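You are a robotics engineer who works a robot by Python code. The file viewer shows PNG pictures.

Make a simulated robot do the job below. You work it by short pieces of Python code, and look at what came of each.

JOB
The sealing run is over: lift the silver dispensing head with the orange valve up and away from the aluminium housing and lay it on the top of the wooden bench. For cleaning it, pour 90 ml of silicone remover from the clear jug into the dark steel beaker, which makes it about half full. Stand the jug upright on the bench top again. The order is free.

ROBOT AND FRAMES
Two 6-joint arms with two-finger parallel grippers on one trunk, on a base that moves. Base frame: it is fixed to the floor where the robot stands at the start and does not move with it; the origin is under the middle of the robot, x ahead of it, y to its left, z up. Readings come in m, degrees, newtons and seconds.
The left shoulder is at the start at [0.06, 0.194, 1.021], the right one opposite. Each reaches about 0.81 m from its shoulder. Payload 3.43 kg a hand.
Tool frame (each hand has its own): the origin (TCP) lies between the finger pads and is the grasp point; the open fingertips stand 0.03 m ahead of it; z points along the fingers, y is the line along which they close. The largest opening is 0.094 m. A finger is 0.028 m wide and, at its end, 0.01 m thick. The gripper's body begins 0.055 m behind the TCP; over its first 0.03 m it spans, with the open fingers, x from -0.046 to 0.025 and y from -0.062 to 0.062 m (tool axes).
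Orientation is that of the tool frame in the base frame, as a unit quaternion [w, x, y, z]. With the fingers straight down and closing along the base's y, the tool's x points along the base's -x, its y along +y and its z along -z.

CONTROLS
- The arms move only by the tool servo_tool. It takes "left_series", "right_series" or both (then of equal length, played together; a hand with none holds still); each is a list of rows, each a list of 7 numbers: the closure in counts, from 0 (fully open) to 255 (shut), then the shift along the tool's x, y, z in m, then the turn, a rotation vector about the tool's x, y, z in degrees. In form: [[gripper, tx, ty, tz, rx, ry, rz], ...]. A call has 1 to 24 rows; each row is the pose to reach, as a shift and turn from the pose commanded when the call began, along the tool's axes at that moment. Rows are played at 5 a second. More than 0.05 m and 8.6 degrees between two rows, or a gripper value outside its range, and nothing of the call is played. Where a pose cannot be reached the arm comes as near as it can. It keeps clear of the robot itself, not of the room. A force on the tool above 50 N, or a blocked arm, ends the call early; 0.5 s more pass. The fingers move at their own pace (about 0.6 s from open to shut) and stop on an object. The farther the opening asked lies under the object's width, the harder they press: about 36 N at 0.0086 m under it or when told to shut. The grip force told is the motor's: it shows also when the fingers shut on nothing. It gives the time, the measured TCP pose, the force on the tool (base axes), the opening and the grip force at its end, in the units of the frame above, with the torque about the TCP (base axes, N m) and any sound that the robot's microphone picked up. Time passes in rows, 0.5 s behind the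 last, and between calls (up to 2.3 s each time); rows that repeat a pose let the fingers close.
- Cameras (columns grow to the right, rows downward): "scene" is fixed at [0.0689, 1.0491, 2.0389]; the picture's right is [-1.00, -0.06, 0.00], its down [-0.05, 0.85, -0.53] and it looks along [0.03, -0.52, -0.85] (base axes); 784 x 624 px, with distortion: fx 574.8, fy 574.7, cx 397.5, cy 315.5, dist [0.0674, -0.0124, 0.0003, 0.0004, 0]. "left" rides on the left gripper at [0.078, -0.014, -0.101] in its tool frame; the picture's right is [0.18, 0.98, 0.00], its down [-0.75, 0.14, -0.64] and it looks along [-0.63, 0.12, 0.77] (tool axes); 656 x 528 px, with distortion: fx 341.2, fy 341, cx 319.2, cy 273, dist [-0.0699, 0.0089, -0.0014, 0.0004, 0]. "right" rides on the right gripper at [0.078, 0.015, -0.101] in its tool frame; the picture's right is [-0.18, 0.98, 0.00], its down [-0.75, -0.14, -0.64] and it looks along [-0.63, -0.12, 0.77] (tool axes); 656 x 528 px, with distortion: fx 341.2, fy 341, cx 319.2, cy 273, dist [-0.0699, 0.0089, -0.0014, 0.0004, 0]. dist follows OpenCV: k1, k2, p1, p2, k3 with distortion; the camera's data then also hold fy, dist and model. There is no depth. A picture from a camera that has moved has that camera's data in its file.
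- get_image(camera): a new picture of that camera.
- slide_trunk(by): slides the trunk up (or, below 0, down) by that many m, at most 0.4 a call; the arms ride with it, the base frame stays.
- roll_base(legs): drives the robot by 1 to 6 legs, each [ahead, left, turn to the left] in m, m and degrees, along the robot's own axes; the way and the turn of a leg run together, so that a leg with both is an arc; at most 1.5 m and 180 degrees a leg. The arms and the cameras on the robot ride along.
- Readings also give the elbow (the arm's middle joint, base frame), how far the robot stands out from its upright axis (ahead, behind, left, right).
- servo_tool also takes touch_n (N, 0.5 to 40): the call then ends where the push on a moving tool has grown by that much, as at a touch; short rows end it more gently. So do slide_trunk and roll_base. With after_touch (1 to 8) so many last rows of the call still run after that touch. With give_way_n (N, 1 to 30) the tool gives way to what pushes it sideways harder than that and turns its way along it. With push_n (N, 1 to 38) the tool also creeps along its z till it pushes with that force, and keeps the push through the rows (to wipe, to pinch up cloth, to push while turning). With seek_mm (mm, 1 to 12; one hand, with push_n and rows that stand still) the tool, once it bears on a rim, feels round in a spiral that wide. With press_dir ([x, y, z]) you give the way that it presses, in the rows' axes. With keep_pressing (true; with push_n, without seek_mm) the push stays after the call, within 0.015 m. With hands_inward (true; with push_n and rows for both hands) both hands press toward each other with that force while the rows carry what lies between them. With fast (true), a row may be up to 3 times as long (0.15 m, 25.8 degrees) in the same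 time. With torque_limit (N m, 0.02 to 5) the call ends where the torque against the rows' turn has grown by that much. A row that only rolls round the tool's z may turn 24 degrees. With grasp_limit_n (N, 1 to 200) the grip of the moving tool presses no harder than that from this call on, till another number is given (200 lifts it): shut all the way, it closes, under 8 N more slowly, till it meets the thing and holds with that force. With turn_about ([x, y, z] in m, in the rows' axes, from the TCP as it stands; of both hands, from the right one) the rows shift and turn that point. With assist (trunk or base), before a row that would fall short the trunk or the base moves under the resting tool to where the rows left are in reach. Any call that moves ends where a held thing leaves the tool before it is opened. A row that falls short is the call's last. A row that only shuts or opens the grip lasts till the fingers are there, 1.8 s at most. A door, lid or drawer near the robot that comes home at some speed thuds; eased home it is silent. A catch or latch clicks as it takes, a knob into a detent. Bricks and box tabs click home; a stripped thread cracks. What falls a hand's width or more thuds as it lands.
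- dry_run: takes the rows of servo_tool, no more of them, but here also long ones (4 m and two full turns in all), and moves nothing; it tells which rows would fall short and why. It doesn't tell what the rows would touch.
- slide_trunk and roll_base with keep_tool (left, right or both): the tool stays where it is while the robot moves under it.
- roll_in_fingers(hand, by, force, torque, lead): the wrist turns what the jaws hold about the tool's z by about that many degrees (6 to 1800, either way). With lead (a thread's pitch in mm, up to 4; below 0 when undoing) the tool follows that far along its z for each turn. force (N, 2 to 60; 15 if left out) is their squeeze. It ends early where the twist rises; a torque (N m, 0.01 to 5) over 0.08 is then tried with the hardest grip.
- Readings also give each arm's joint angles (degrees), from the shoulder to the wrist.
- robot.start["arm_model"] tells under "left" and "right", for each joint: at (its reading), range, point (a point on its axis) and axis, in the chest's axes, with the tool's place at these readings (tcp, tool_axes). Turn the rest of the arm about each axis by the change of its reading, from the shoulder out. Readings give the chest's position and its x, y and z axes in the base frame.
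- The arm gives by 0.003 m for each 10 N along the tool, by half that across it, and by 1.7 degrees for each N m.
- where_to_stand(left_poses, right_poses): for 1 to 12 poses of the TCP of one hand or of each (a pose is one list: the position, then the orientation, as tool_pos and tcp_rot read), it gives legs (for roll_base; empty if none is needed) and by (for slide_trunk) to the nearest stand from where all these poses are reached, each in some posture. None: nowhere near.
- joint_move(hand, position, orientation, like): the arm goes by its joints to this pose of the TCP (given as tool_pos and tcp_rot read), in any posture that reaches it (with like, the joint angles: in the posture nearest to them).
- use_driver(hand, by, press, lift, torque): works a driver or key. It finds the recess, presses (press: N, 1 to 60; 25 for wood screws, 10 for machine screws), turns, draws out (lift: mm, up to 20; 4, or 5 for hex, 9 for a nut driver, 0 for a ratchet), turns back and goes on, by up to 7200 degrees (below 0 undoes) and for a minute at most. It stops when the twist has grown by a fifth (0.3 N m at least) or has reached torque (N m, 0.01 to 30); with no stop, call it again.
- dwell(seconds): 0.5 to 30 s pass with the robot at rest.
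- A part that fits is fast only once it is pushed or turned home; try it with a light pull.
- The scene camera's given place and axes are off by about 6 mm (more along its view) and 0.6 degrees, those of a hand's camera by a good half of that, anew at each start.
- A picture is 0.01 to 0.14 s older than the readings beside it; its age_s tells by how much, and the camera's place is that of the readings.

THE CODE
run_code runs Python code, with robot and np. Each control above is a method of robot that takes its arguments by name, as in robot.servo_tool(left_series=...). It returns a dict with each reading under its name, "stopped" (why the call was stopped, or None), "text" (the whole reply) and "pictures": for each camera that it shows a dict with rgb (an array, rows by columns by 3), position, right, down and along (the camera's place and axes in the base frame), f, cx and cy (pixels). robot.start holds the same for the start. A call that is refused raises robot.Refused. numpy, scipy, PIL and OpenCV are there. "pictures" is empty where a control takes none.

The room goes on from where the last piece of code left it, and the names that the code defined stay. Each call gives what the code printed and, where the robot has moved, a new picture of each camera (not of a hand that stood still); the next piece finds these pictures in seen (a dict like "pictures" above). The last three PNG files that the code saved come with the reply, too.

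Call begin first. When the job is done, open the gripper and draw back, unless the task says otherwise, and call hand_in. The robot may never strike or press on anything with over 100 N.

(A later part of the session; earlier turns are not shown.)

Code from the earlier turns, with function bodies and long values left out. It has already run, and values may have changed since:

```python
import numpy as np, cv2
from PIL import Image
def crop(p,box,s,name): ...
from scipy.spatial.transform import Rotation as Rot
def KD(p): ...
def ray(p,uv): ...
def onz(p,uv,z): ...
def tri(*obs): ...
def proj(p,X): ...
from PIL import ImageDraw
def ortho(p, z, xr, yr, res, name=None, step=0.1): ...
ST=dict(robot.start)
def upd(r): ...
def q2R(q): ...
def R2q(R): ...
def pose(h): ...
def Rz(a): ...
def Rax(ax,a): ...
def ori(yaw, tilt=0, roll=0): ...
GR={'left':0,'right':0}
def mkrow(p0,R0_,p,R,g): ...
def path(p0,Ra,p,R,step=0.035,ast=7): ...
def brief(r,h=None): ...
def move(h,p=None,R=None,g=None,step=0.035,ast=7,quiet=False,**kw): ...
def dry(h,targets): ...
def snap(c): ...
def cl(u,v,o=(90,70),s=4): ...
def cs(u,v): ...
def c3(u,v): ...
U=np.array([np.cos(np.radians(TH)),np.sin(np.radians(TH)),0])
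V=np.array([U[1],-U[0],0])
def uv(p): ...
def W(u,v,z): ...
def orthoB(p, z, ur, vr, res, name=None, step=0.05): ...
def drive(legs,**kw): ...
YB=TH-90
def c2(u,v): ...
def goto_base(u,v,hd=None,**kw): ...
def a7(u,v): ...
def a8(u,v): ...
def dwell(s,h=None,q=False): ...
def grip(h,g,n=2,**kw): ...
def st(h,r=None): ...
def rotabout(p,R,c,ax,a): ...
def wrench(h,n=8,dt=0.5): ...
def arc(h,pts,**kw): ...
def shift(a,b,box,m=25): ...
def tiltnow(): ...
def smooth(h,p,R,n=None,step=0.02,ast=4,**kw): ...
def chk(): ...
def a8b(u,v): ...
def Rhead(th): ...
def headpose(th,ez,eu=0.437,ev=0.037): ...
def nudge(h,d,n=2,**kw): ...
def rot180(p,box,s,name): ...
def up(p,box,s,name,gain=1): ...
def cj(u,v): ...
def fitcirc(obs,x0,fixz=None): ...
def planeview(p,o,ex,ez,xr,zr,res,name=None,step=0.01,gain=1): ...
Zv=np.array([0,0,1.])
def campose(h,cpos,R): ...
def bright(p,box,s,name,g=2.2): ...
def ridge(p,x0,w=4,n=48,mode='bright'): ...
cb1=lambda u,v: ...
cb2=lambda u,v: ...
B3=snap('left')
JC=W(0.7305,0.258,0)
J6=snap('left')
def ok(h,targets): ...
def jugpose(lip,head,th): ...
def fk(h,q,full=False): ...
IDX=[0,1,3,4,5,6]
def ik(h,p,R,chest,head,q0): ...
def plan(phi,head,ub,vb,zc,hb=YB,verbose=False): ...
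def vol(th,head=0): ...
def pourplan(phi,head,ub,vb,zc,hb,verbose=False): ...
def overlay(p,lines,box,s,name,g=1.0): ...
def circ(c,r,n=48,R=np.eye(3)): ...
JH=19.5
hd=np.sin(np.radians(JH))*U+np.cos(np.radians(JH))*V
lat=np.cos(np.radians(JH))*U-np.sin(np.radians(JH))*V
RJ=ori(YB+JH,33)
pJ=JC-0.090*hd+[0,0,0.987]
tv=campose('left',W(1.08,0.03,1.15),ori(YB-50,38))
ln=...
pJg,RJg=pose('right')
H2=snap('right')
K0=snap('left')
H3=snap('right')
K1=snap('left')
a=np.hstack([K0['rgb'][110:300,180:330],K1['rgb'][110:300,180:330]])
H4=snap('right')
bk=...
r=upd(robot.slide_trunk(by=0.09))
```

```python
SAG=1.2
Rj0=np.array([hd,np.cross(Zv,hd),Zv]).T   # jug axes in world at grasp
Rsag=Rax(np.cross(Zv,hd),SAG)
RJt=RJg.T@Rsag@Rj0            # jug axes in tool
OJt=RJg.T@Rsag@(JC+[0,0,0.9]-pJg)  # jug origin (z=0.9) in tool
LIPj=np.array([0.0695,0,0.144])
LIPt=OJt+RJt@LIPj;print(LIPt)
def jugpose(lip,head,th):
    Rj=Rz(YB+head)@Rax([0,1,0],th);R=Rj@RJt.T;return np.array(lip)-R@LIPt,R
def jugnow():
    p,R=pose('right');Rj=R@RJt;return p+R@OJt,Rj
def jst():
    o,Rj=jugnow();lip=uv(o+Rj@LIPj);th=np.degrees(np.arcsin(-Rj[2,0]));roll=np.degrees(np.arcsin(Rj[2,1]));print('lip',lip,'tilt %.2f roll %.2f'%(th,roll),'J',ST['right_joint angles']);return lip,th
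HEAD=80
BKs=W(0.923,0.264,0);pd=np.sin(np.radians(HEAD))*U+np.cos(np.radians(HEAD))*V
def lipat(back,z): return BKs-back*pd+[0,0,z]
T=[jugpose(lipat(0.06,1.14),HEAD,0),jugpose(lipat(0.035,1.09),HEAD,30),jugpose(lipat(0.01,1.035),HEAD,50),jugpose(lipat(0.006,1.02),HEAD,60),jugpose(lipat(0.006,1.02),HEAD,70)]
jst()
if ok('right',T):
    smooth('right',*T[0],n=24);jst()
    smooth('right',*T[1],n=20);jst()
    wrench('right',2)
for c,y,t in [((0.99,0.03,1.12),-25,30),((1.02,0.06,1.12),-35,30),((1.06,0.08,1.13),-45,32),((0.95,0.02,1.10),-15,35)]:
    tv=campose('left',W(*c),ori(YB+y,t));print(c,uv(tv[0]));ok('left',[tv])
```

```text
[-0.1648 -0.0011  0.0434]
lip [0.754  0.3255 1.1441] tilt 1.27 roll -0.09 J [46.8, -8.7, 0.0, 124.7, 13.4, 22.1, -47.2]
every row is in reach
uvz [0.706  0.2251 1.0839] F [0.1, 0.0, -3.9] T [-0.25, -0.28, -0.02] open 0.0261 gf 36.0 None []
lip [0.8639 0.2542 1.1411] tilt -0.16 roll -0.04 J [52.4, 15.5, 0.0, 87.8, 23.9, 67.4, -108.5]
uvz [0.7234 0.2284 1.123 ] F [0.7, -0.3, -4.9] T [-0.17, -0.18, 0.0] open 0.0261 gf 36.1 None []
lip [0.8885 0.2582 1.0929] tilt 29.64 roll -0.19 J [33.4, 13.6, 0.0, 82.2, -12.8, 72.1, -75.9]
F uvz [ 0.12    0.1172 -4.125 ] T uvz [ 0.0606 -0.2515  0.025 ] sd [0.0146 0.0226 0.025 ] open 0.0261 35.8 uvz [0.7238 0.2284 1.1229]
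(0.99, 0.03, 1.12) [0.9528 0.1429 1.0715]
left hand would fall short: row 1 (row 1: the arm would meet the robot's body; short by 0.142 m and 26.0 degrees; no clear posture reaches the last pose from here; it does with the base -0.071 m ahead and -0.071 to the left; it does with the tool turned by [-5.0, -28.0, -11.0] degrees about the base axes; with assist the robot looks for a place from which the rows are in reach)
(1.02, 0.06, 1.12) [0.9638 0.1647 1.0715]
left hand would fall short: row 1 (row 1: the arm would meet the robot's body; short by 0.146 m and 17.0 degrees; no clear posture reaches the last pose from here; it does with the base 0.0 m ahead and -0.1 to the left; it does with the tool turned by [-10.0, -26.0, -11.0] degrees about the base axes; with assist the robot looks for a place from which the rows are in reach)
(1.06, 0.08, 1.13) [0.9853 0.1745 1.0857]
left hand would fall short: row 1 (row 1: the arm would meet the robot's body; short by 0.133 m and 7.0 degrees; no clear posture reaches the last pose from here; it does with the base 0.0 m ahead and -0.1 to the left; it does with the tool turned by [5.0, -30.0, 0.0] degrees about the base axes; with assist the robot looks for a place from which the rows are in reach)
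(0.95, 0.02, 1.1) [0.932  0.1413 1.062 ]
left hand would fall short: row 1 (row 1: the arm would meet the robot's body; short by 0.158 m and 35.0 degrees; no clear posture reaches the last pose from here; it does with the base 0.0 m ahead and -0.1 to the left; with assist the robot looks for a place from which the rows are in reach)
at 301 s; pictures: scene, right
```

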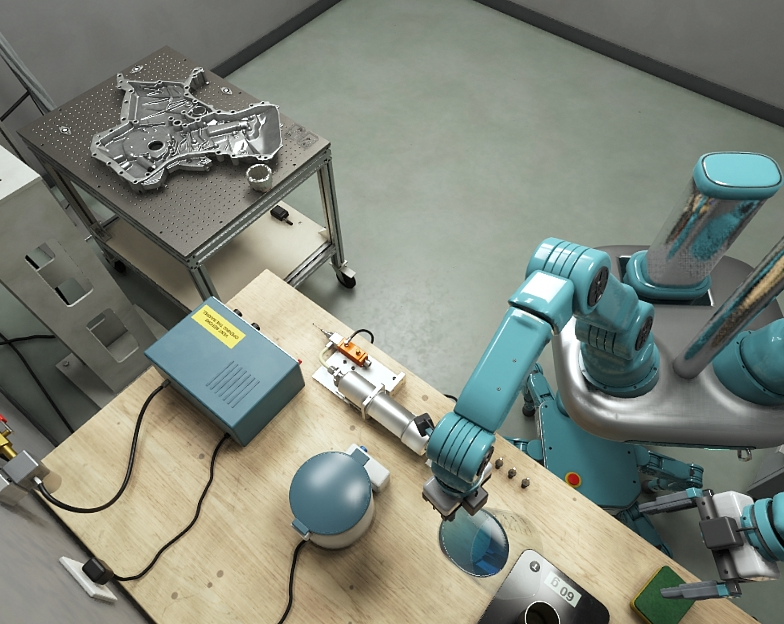

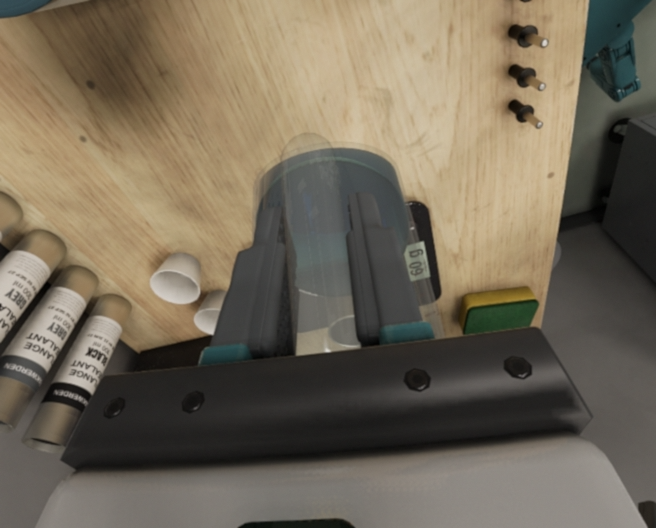

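```python
print(ST['left_joint angles'],uv(pose('left')[0]))
def okq(h,targets):
    p0,Ra=pose(h)
    return robot.dry_run(**{h+'_series':[mkrow(p0,Ra,np.array(a,float),b,GR[h]) for a,b in targets]})['text']
tgt=W(0.915,0.263,1.01)
good=[]
for cu,cv,cz in [(1.08,0.03,1.12),(1.12,0.08,1.12),(1.05,-0.02,1.12),(1.15,0.14,1.10),(1.10,0.10,1.16),(1.0,-0.05,1.10),(1.12,0.05,1.06)]:
    c=W(cu,cv,cz);d=tgt-c;yaw=np.degrees(np.arctan2(d[1],d[0]))-8;el=np.degrees(np.arctan2(np.hypot(d[0],d[1]),-d[2]))
    tv=campose('left',c,ori(yaw,el-35))
    q,e=ik('left',*tv,np.array(ST['chest position']),ST['robot x, y, heading'][2],ST['left_joint angles'])
    t=okq('left',[tv]);print((cu,cv,cz),round(yaw-YB),round(el-35),uv(tv[0]),q[IDX].round(0),round(e,3),t[:110])
```

```text
[-41.2, 45.2, 0.0, 62.7, 13.5, 58.7, -50.5] [0.9932 0.1184 1.2081]
(1.08, 0.03, 1.12) -43 34 [1.0071 0.1277 1.0797] [-38.  50.  78.  10.  39. -49.] 0.0 every row is in reach
(1.12, 0.08, 1.12) -56 33 [1.0275 0.1586 1.0782] [-34.  60.  56.  14.  57. -64.] 0.0 left hand would fall short: row 1 (row 1: the arm would meet the robot's body; short by 0.012 m and 1.0 degree
(1.05, -0.02, 1.12) -34 36 [0.9942 0.0897 1.0834] [-42.  42.  95.   5.  26. -34.] 0.0 every row is in reach
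(1.15, 0.14, 1.1) -70 36 [1.0392 0.1944 1.0647] [-31.  83.  13.  18.  82. -75.] 0.055 left hand would fall short: row 1 (row 1: the arm would meet the robot's body; short by 0.126 m and 15.0 degre
(1.1, 0.1, 1.16) -57 24 [1.0142 0.1733 1.0988] [-39.  74.  24.   3.  80. -54.] 0.0 left hand would fall short: row 1 (row 1: the arm would meet the robot's body; short by 0.123 m and 16.0 degre
(1.0, -0.05, 1.1) -23 39 [0.9639 0.0699 1.0717] [-48.  40. 105. -22.  12.   6.] 0.0 left hand would fall short: row 1 (row 1: the arm would meet the robot's body; short by 0.043 m and 8.0 degree
(1.12, 0.05, 1.06) -52 45 [1.0289 0.1392 1.0446] [-30.  54.  80.  36.  37. -85.] 0.0 every row is in reach
at 301 s; pictures: scene
```

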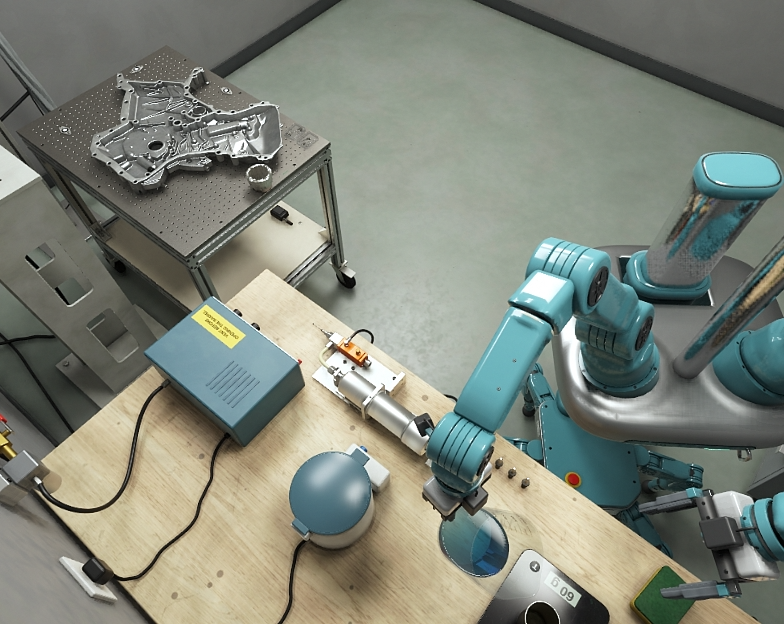

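```python
def viewpose(c,tgt,dy=-8,de=35):
    c=W(*c);d=tgt-c;yaw=np.degrees(np.arctan2(d[1],d[0]))+dy;el=np.degrees(np.arctan2(np.hypot(d[0],d[1]),-d[2]))
    return campose('left',c,ori(yaw,el-de))
VA=viewpose((1.08,0.03,1.12),tgt,-9,33);VB=viewpose((1.02,-0.04,1.09),tgt,-9,33)
move('left',*VA,quiet=True);st('left')
smooth('right',*jugpose(lipat(0.010,1.04),HEAD,48),n=18);jst();dwell(1.5,q=True)
# graduation marks in jug frame (left-camera measurements)
marks=np.array([[0.7809,0.251,0.9206],[0.7826,0.2505,0.9519],[0.7819,0.2436,0.9668],[0.7854,0.2596,0.967],[0.7846,0.2507,0.9809],[0.7835,0.243,0.9944],[0.7871,0.2502,1.008],[0.7856,0.2428,1.021],[0.789,0.26,1.021]])
marksj=np.array([Rj0.T@(W(*m)-JC-[0,0,0.9]) for m in marks])
def model():
    o,Rj=jugnow()
    return [([o+Rj@m for m in marksj],(255,255,0)),(circ(o+Rj@[0,0,0.144],0.059,48,Rj),(0,255,0)),(circ(o+Rj@[0,0,0.003],0.0474,36,Rj),(0,255,255)),([o+Rj@LIPj],(255,0,0)),(circ(BKs+[0,0,1.0065],0.026,24),(255,0,255))]
K2=snap('left');overlay(K2,model(),(200,120,420,330),5,'a.png',1.3)
```

```text
uvz [1.0042 0.1273 1.0836] F [0.4, 0.5, -0.5] T [-0.02, -0.03, -0.02] open 0.0941 gf 0.0 None []
uvz [0.7643 0.2362 1.12  ] F [0.6, -0.5, -4.5] T [-0.07, -0.15, 0.01] open 0.0261 gf 35.9 None []
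lip [0.9119 0.2626 1.039 ] tilt 47.82 roll 0.40 J [20.2, 21.3, 0.0, 77.7, -31.4, 81.9, -58.1]
at 308 s; pictures: scene, right, left, a.png
```

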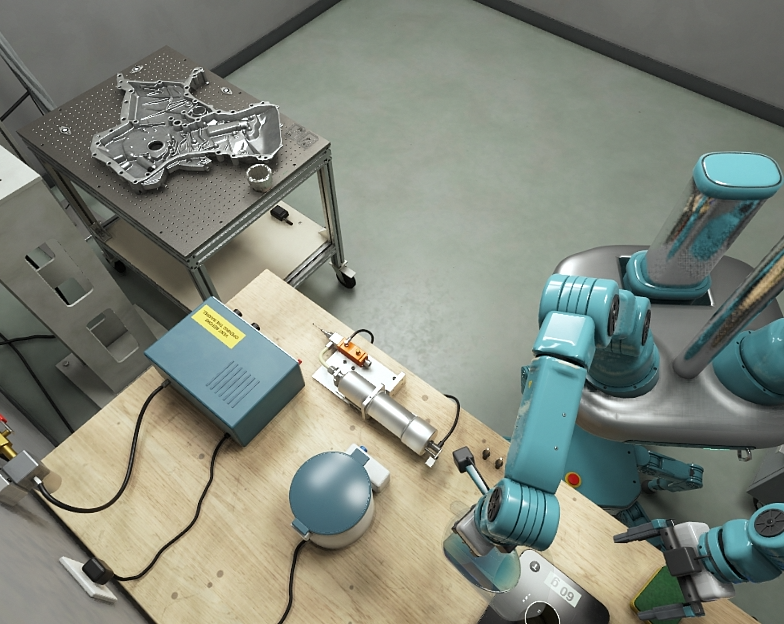

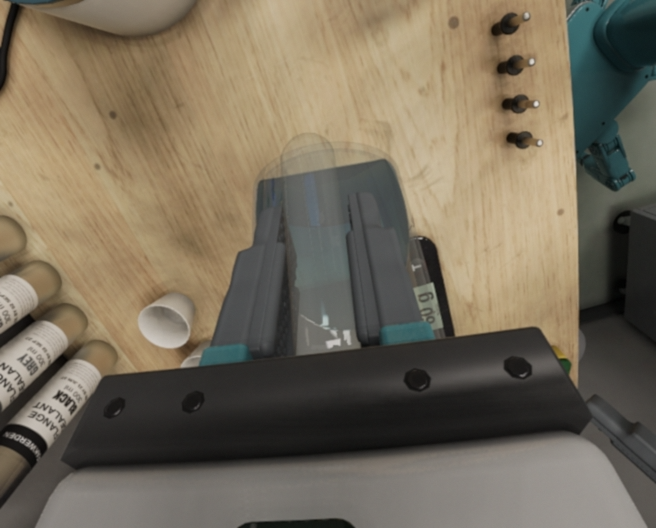

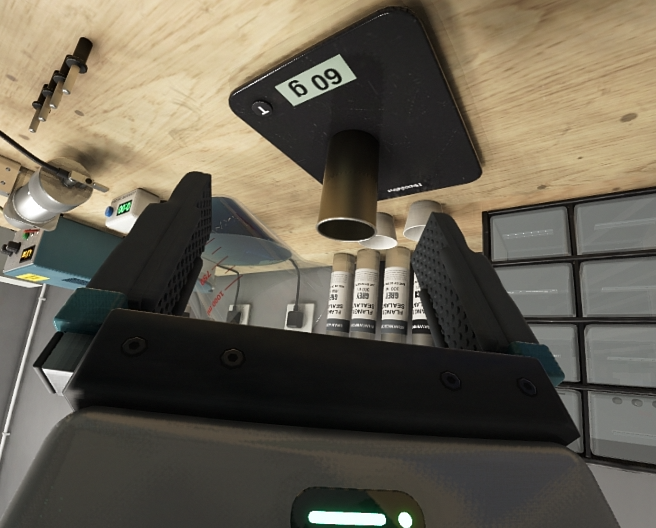

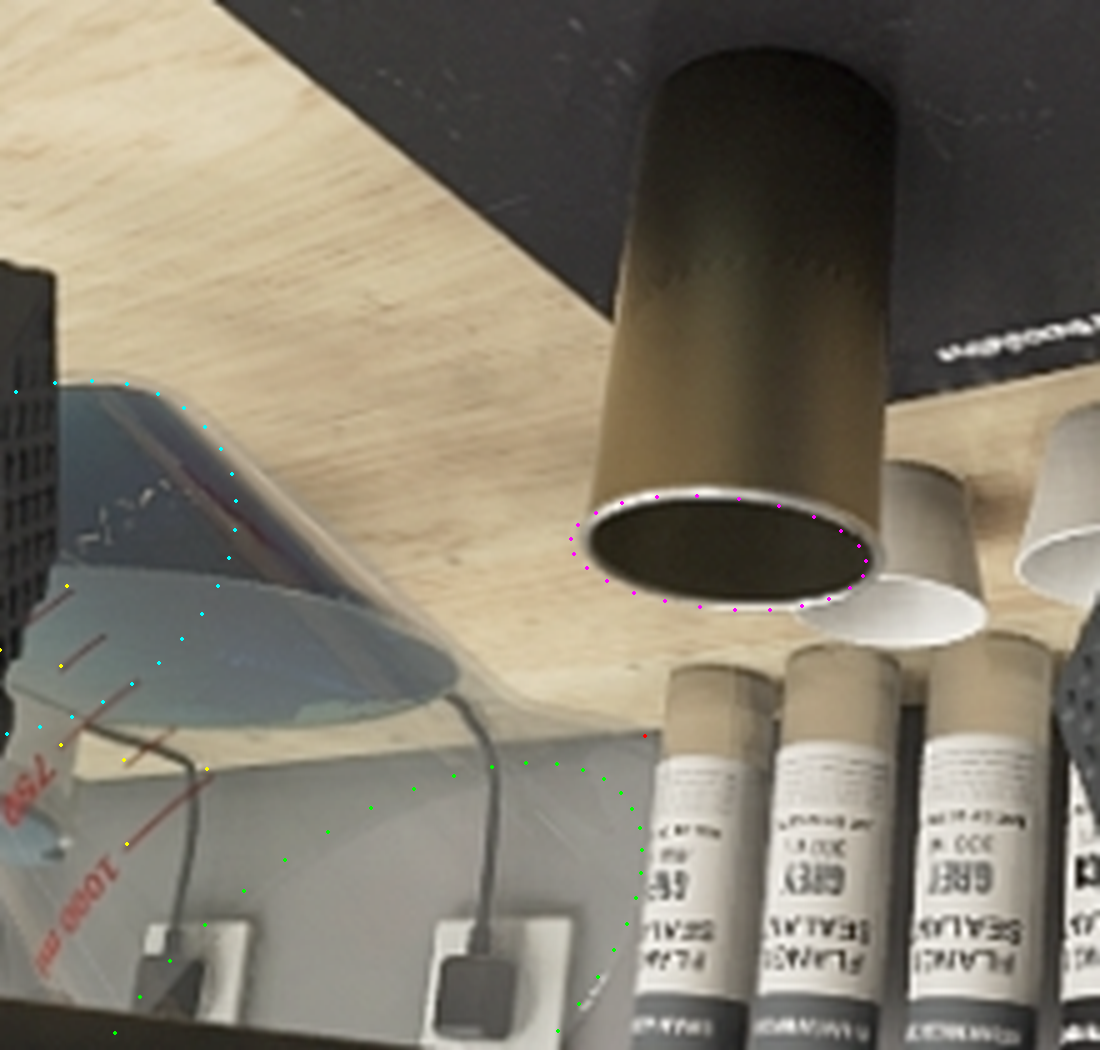

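```python
smooth('right',*jugpose(lipat(0.006,1.022),HEAD,56),n=16);jst();wrench('right',3)
K3=snap('left');overlay(K3,model(),(220,150,400,300),6,'a.png',1.3)
crop(snap('scene'),(460,540,620,624),7,'b.png')
```

```text
uvz [0.782  0.2369 1.1248] F [1.1, 0.0, -4.7] T [-0.07, -0.04, 0.0] open 0.0261 gf 35.8 None []
lip [0.9163 0.2617 1.0228] tilt 56.23 roll -0.22 J [15.4, 25.5, 0.0, 74.3, -38.0, 88.2, -52.9]
F uvz [ 0.1087 -0.0772 -4.26  ] T uvz [ 0.005  -0.1139  0.0067] sd [0.0273 0.0111 0.0125] open 0.0261 36.3 uvz [0.7826 0.2377 1.1224]
at 314 s; pictures: scene, right, a.png, b.png
```

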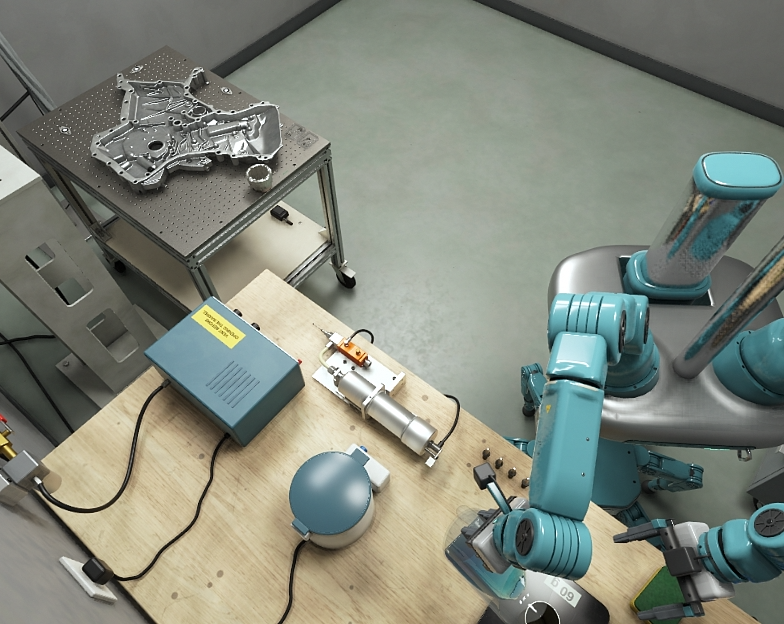

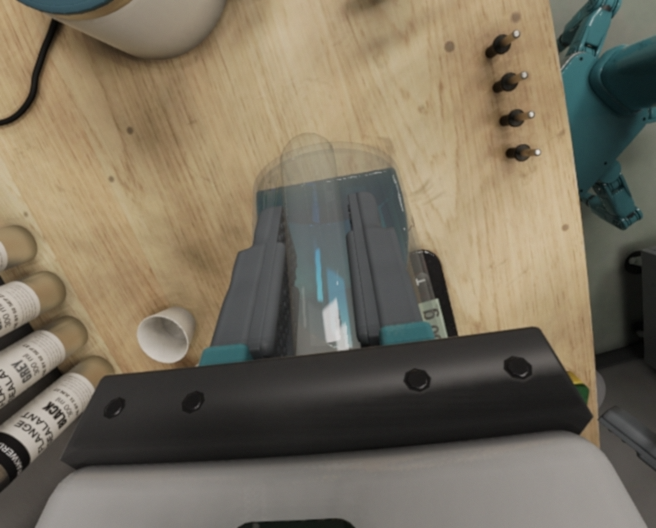

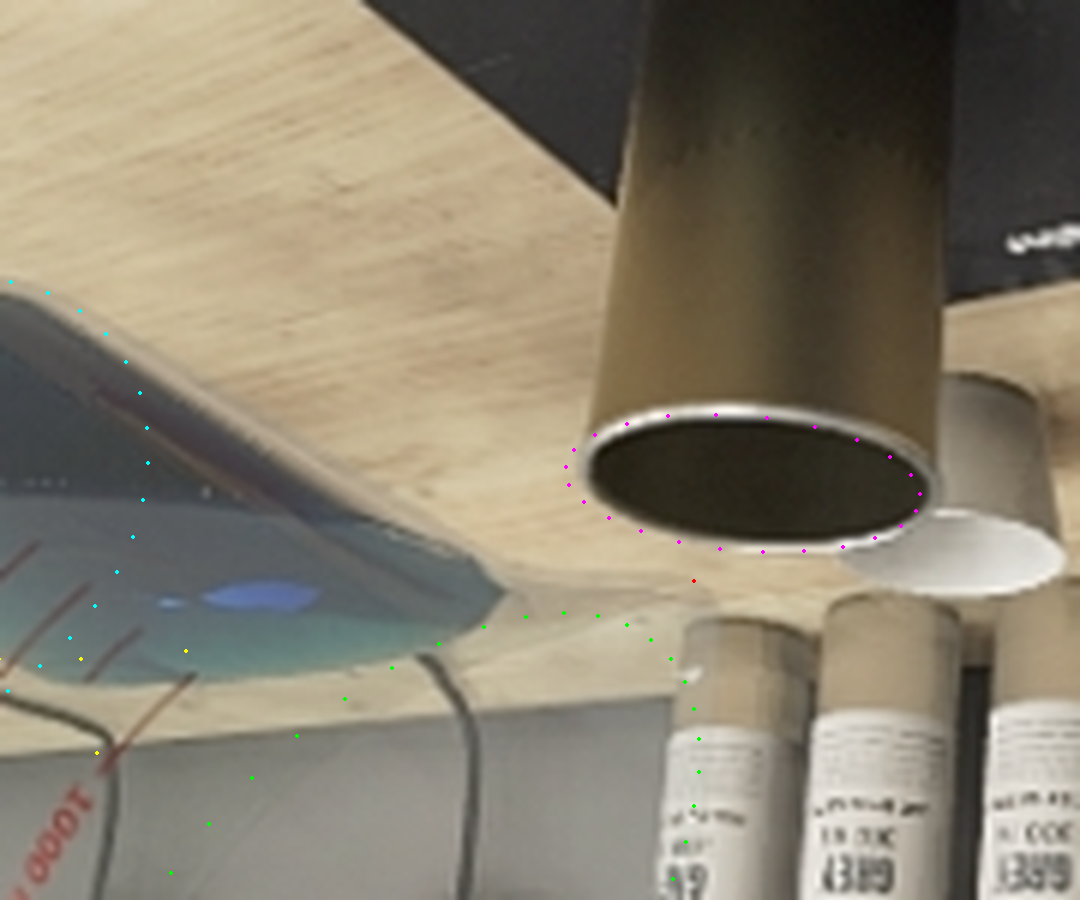

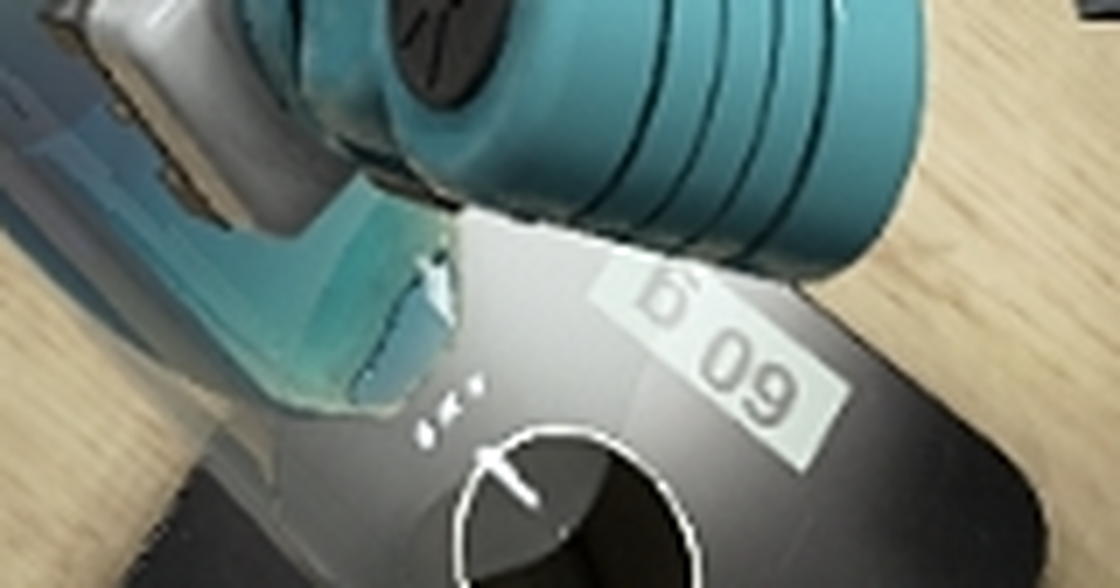

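```python
pax=np.cross(Zv,pd)
def tip(d,n=None,dz=0.0,hold=0):
    p0,Ra=pose('right');c=p0+Ra@LIPt
    n=n or max(1,int(np.ceil(abs(d)/0.4)))
    pts=[(lambda t:(t[0]+np.array([0,0,dz*k]),t[1]))(rotabout(p0,Ra,c,pax,d*k)) for k in np.arange(1,n+1)/n]
    pts+=[pts[-1]]*hold
    r=upd(robot.servo_tool(right_series=[mkrow(p0,Ra,a,b,GR['right']) for a,b in pts]))
    if r['stopped']: print('STOP',r['stopped'])
    print('t',r['time_s'],end=' ');jst();return r
def montage(frames,name,cols=3):
    ims=[]
    for f,lab in frames:
        a=Image.fromarray((255*(f['rgb'][170:290,250:400]/255.)**(1/1.3)).astype('u1')).rotate(180).resize((450,360),Image.LANCZOS)
        dsp=Image.fromarray(f['rgb'][45:115,265:365]).rotate(180).resize((150,105),Image.LANCZOS);a.paste(dsp,(300,255))
        ImageDraw.Draw(a).text((4,4),lab,fill=(255,0,0));ims.append(a)
    rows=(len(ims)+cols-1)//cols;M=Image.new('RGB',(450*cols,360*rows))
    for i,a in enumerate(ims): M.paste(a,(450*(i%cols),360*(i//cols)))
    M.save(name)
def watch(n,dt=0.5):
    fr=[]
    for i in range(n):
        r=robot.get_image(camera='left');fr.append((r['pictures']['left'],str(r.get('time_s',''))))
        if i<n-1: dwell(dt,q=True)
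    return fr
r=tip(4,dz=-0.002);fr=watch(3);montage(fr,'a.png')
```

```text
t 316.4 lip [0.9183 0.2618 1.0213] tilt 59.78 roll -0.23 J [13.2, 27.6, 0.0, 71.5, -40.5, 92.5, -51.7]
at 319 s; pictures: scene, right, a.png
```

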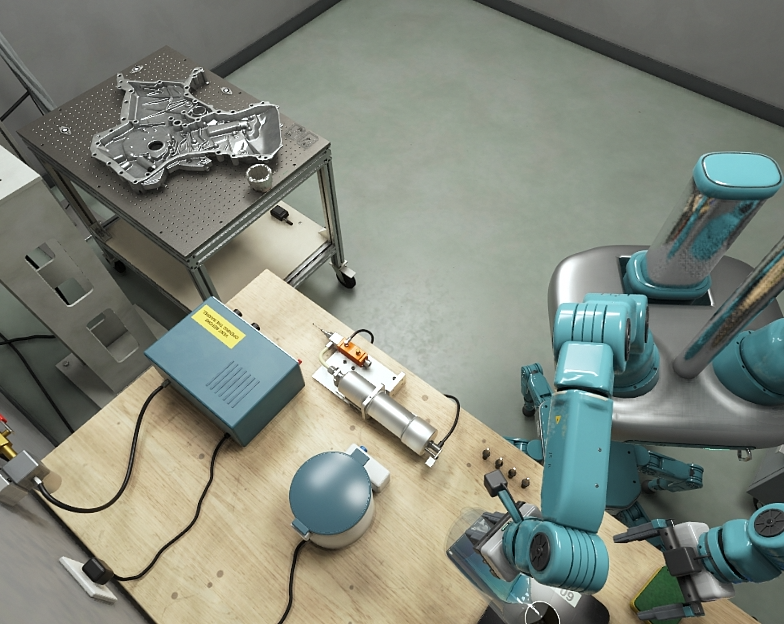

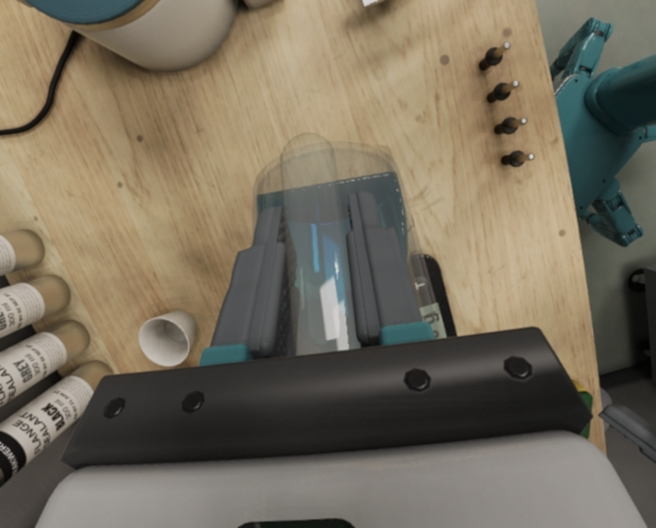

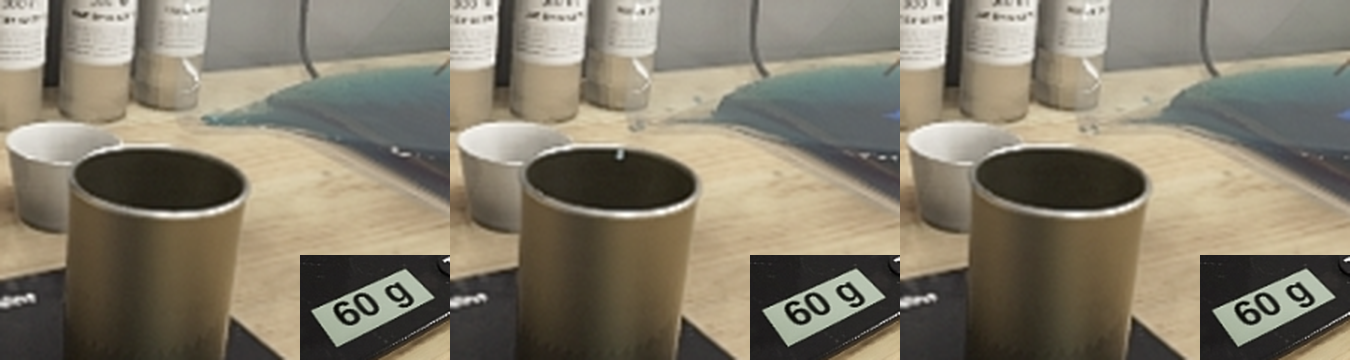

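```python
r=tip(2.5,n=8);fr=watch(9);montage(fr,'a.png');jst();wrench('right',2)
```

```text
t 321.1 lip [0.9169 0.259  1.0211] tilt 62.40 roll -0.31 J [11.9, 28.7, 0.0, 70.1, -42.5, 94.9, -51.5]
lip [0.9167 0.259  1.0212] tilt 62.40 roll -0.31 J [11.9, 28.7, 0.0, 70.1, -42.5, 94.9, -51.5]
F uvz [-0.1167 -0.0521 -3.955 ] T uvz [ 0.0049 -0.0709  0.    ] sd [0.0012 0.007  0.01  ] open 0.0261 36.1 uvz [0.7939 0.2367 1.1373]
at 334 s; pictures: scene, right, a.png
```

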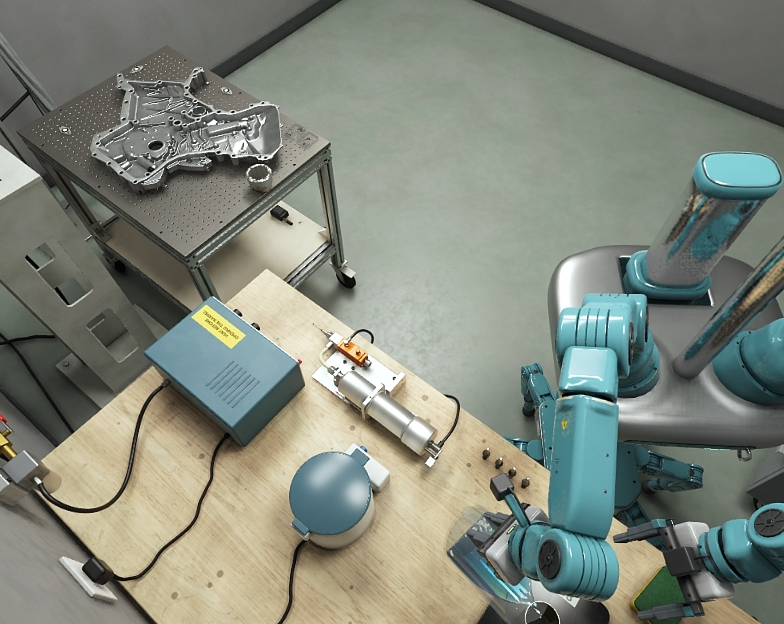

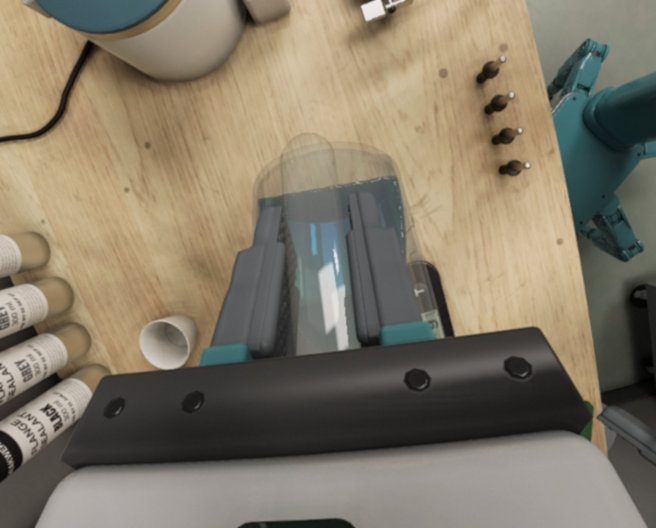

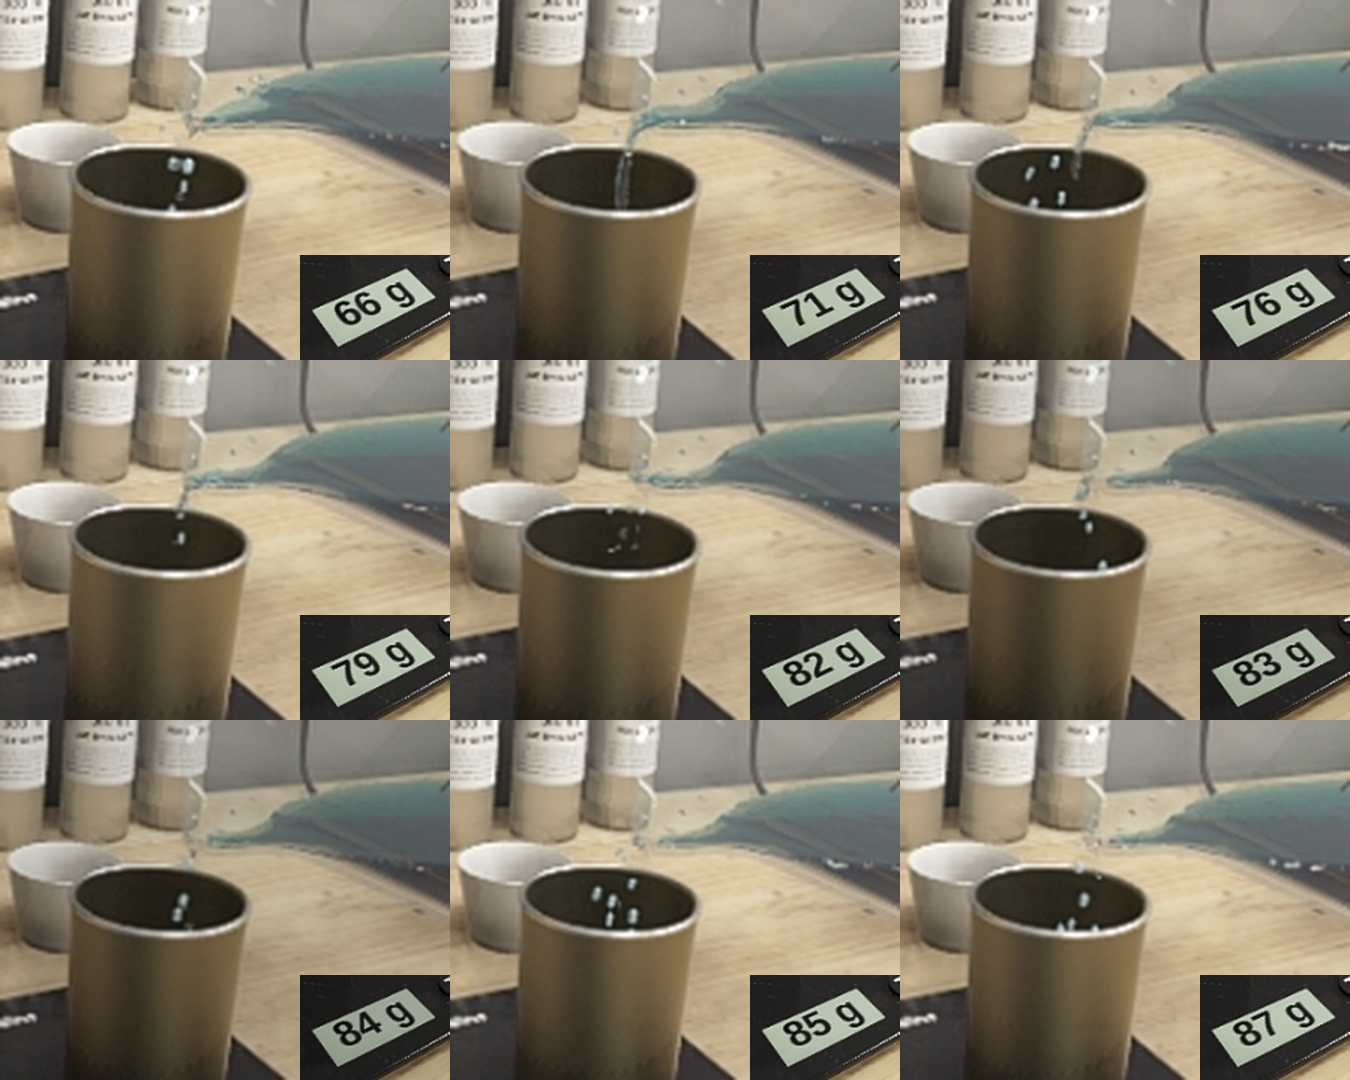

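```python
nudge('right',0.003*V+0.002*pd,2)
fr=watch(1)
r=tip(1.8,n=5);fr+=watch(4)
r=tip(-6,n=4,dz=0.004);fr+=watch(2,1.0)
montage(fr,'a.png')
```

```text
uvz [0.7987 0.2416 1.1371] F [-0.4, -0.8, -4.3] T [-0.02, -0.05, 0.0] open 0.0261 gf 36.0 None []
t 337.8 lip [0.9215 0.2648 1.0217] tilt 64.26 roll -0.18 J [10.7, 31.1, 0.0, 66.5, -43.7, 97.8, -51.5]
t 343.5 lip [0.9193 0.2638 1.0235] tilt 58.53 roll -0.14 J [13.7, 27.5, 0.0, 71.1, -39.7, 91.6, -52.7]
at 346 s; pictures: scene, right, a.png
```

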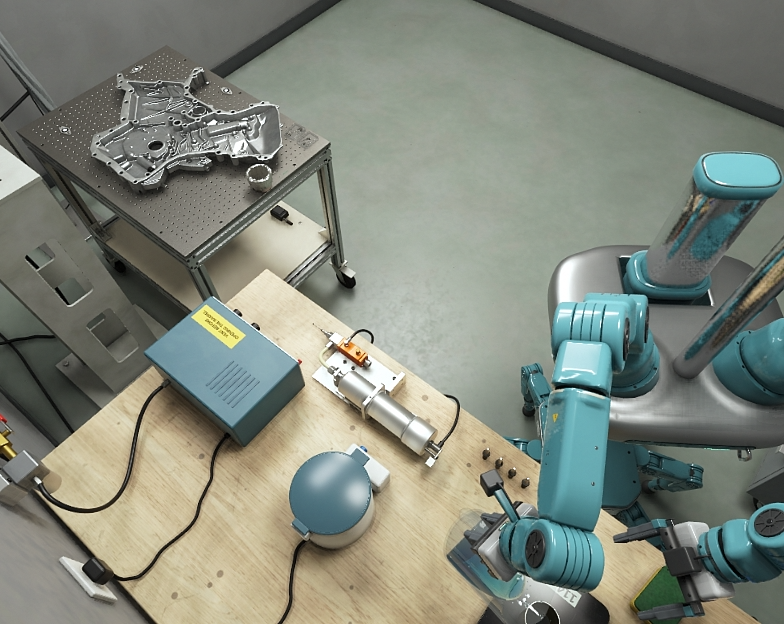

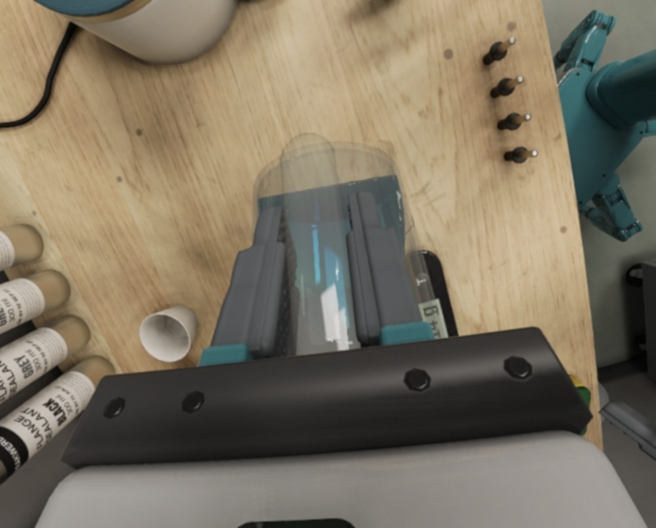

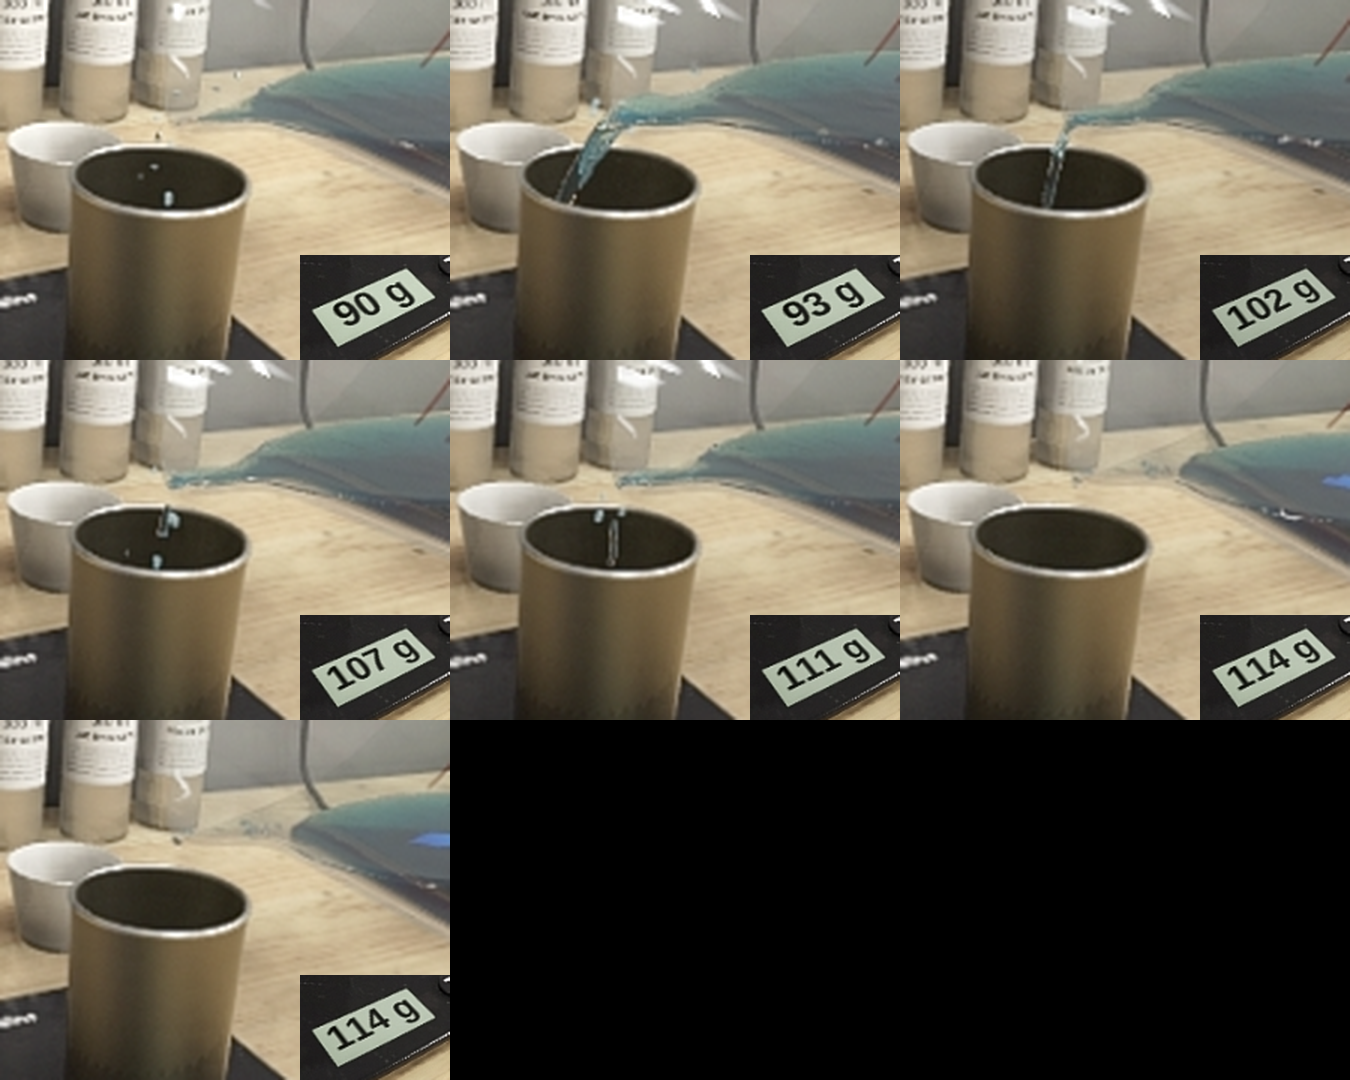

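```python
smooth('right',*jugpose(lipat(0.035,1.09),HEAD,30),n=16)
smooth('right',*jugpose(lipat(0.07,1.12),HEAD,1.2),n=18);jst()
dwell(6,q=True);wrench('right',8,1.0)
H5=snap('right');K4=snap('left')
a=np.hstack([H4['rgb'][120:290,240:430],H5['rgb'][120:290,240:430]]);Image.fromarray((255*(a/255.)**(1/1.3)).astype('u1')).resize((380*4,170*4),Image.LANCZOS).save('a.png')
bright(snap('scene'),(500,580,590,624),12,'b.png',2.0)
```

```text
uvz [0.7237 0.2277 1.1204] F [0.3, -0.1, -3.5] T [-0.12, -0.17, 0.01] open 0.0261 gf 36.4 None []
uvz [0.6958 0.2234 1.0693] F [-0.5, -0.4, -3.0] T [-0.22, -0.25, -0.02] open 0.0261 gf 36.4 None []
lip [0.8551 0.2522 1.1226] tilt 1.23 roll 0.10 J [53.8, 16.9, 0.0, 88.2, 22.7, 66.2, -110.1]
F uvz [-0.03   0.055 -3.66 ] T uvz [ 0.049  -0.3153 -0.01  ] sd [0.0225 0.02   0.0224] open 0.0261 35.7 uvz [0.6959 0.2233 1.0694]
at 368 s; pictures: scene, right, a.png, b.png
```

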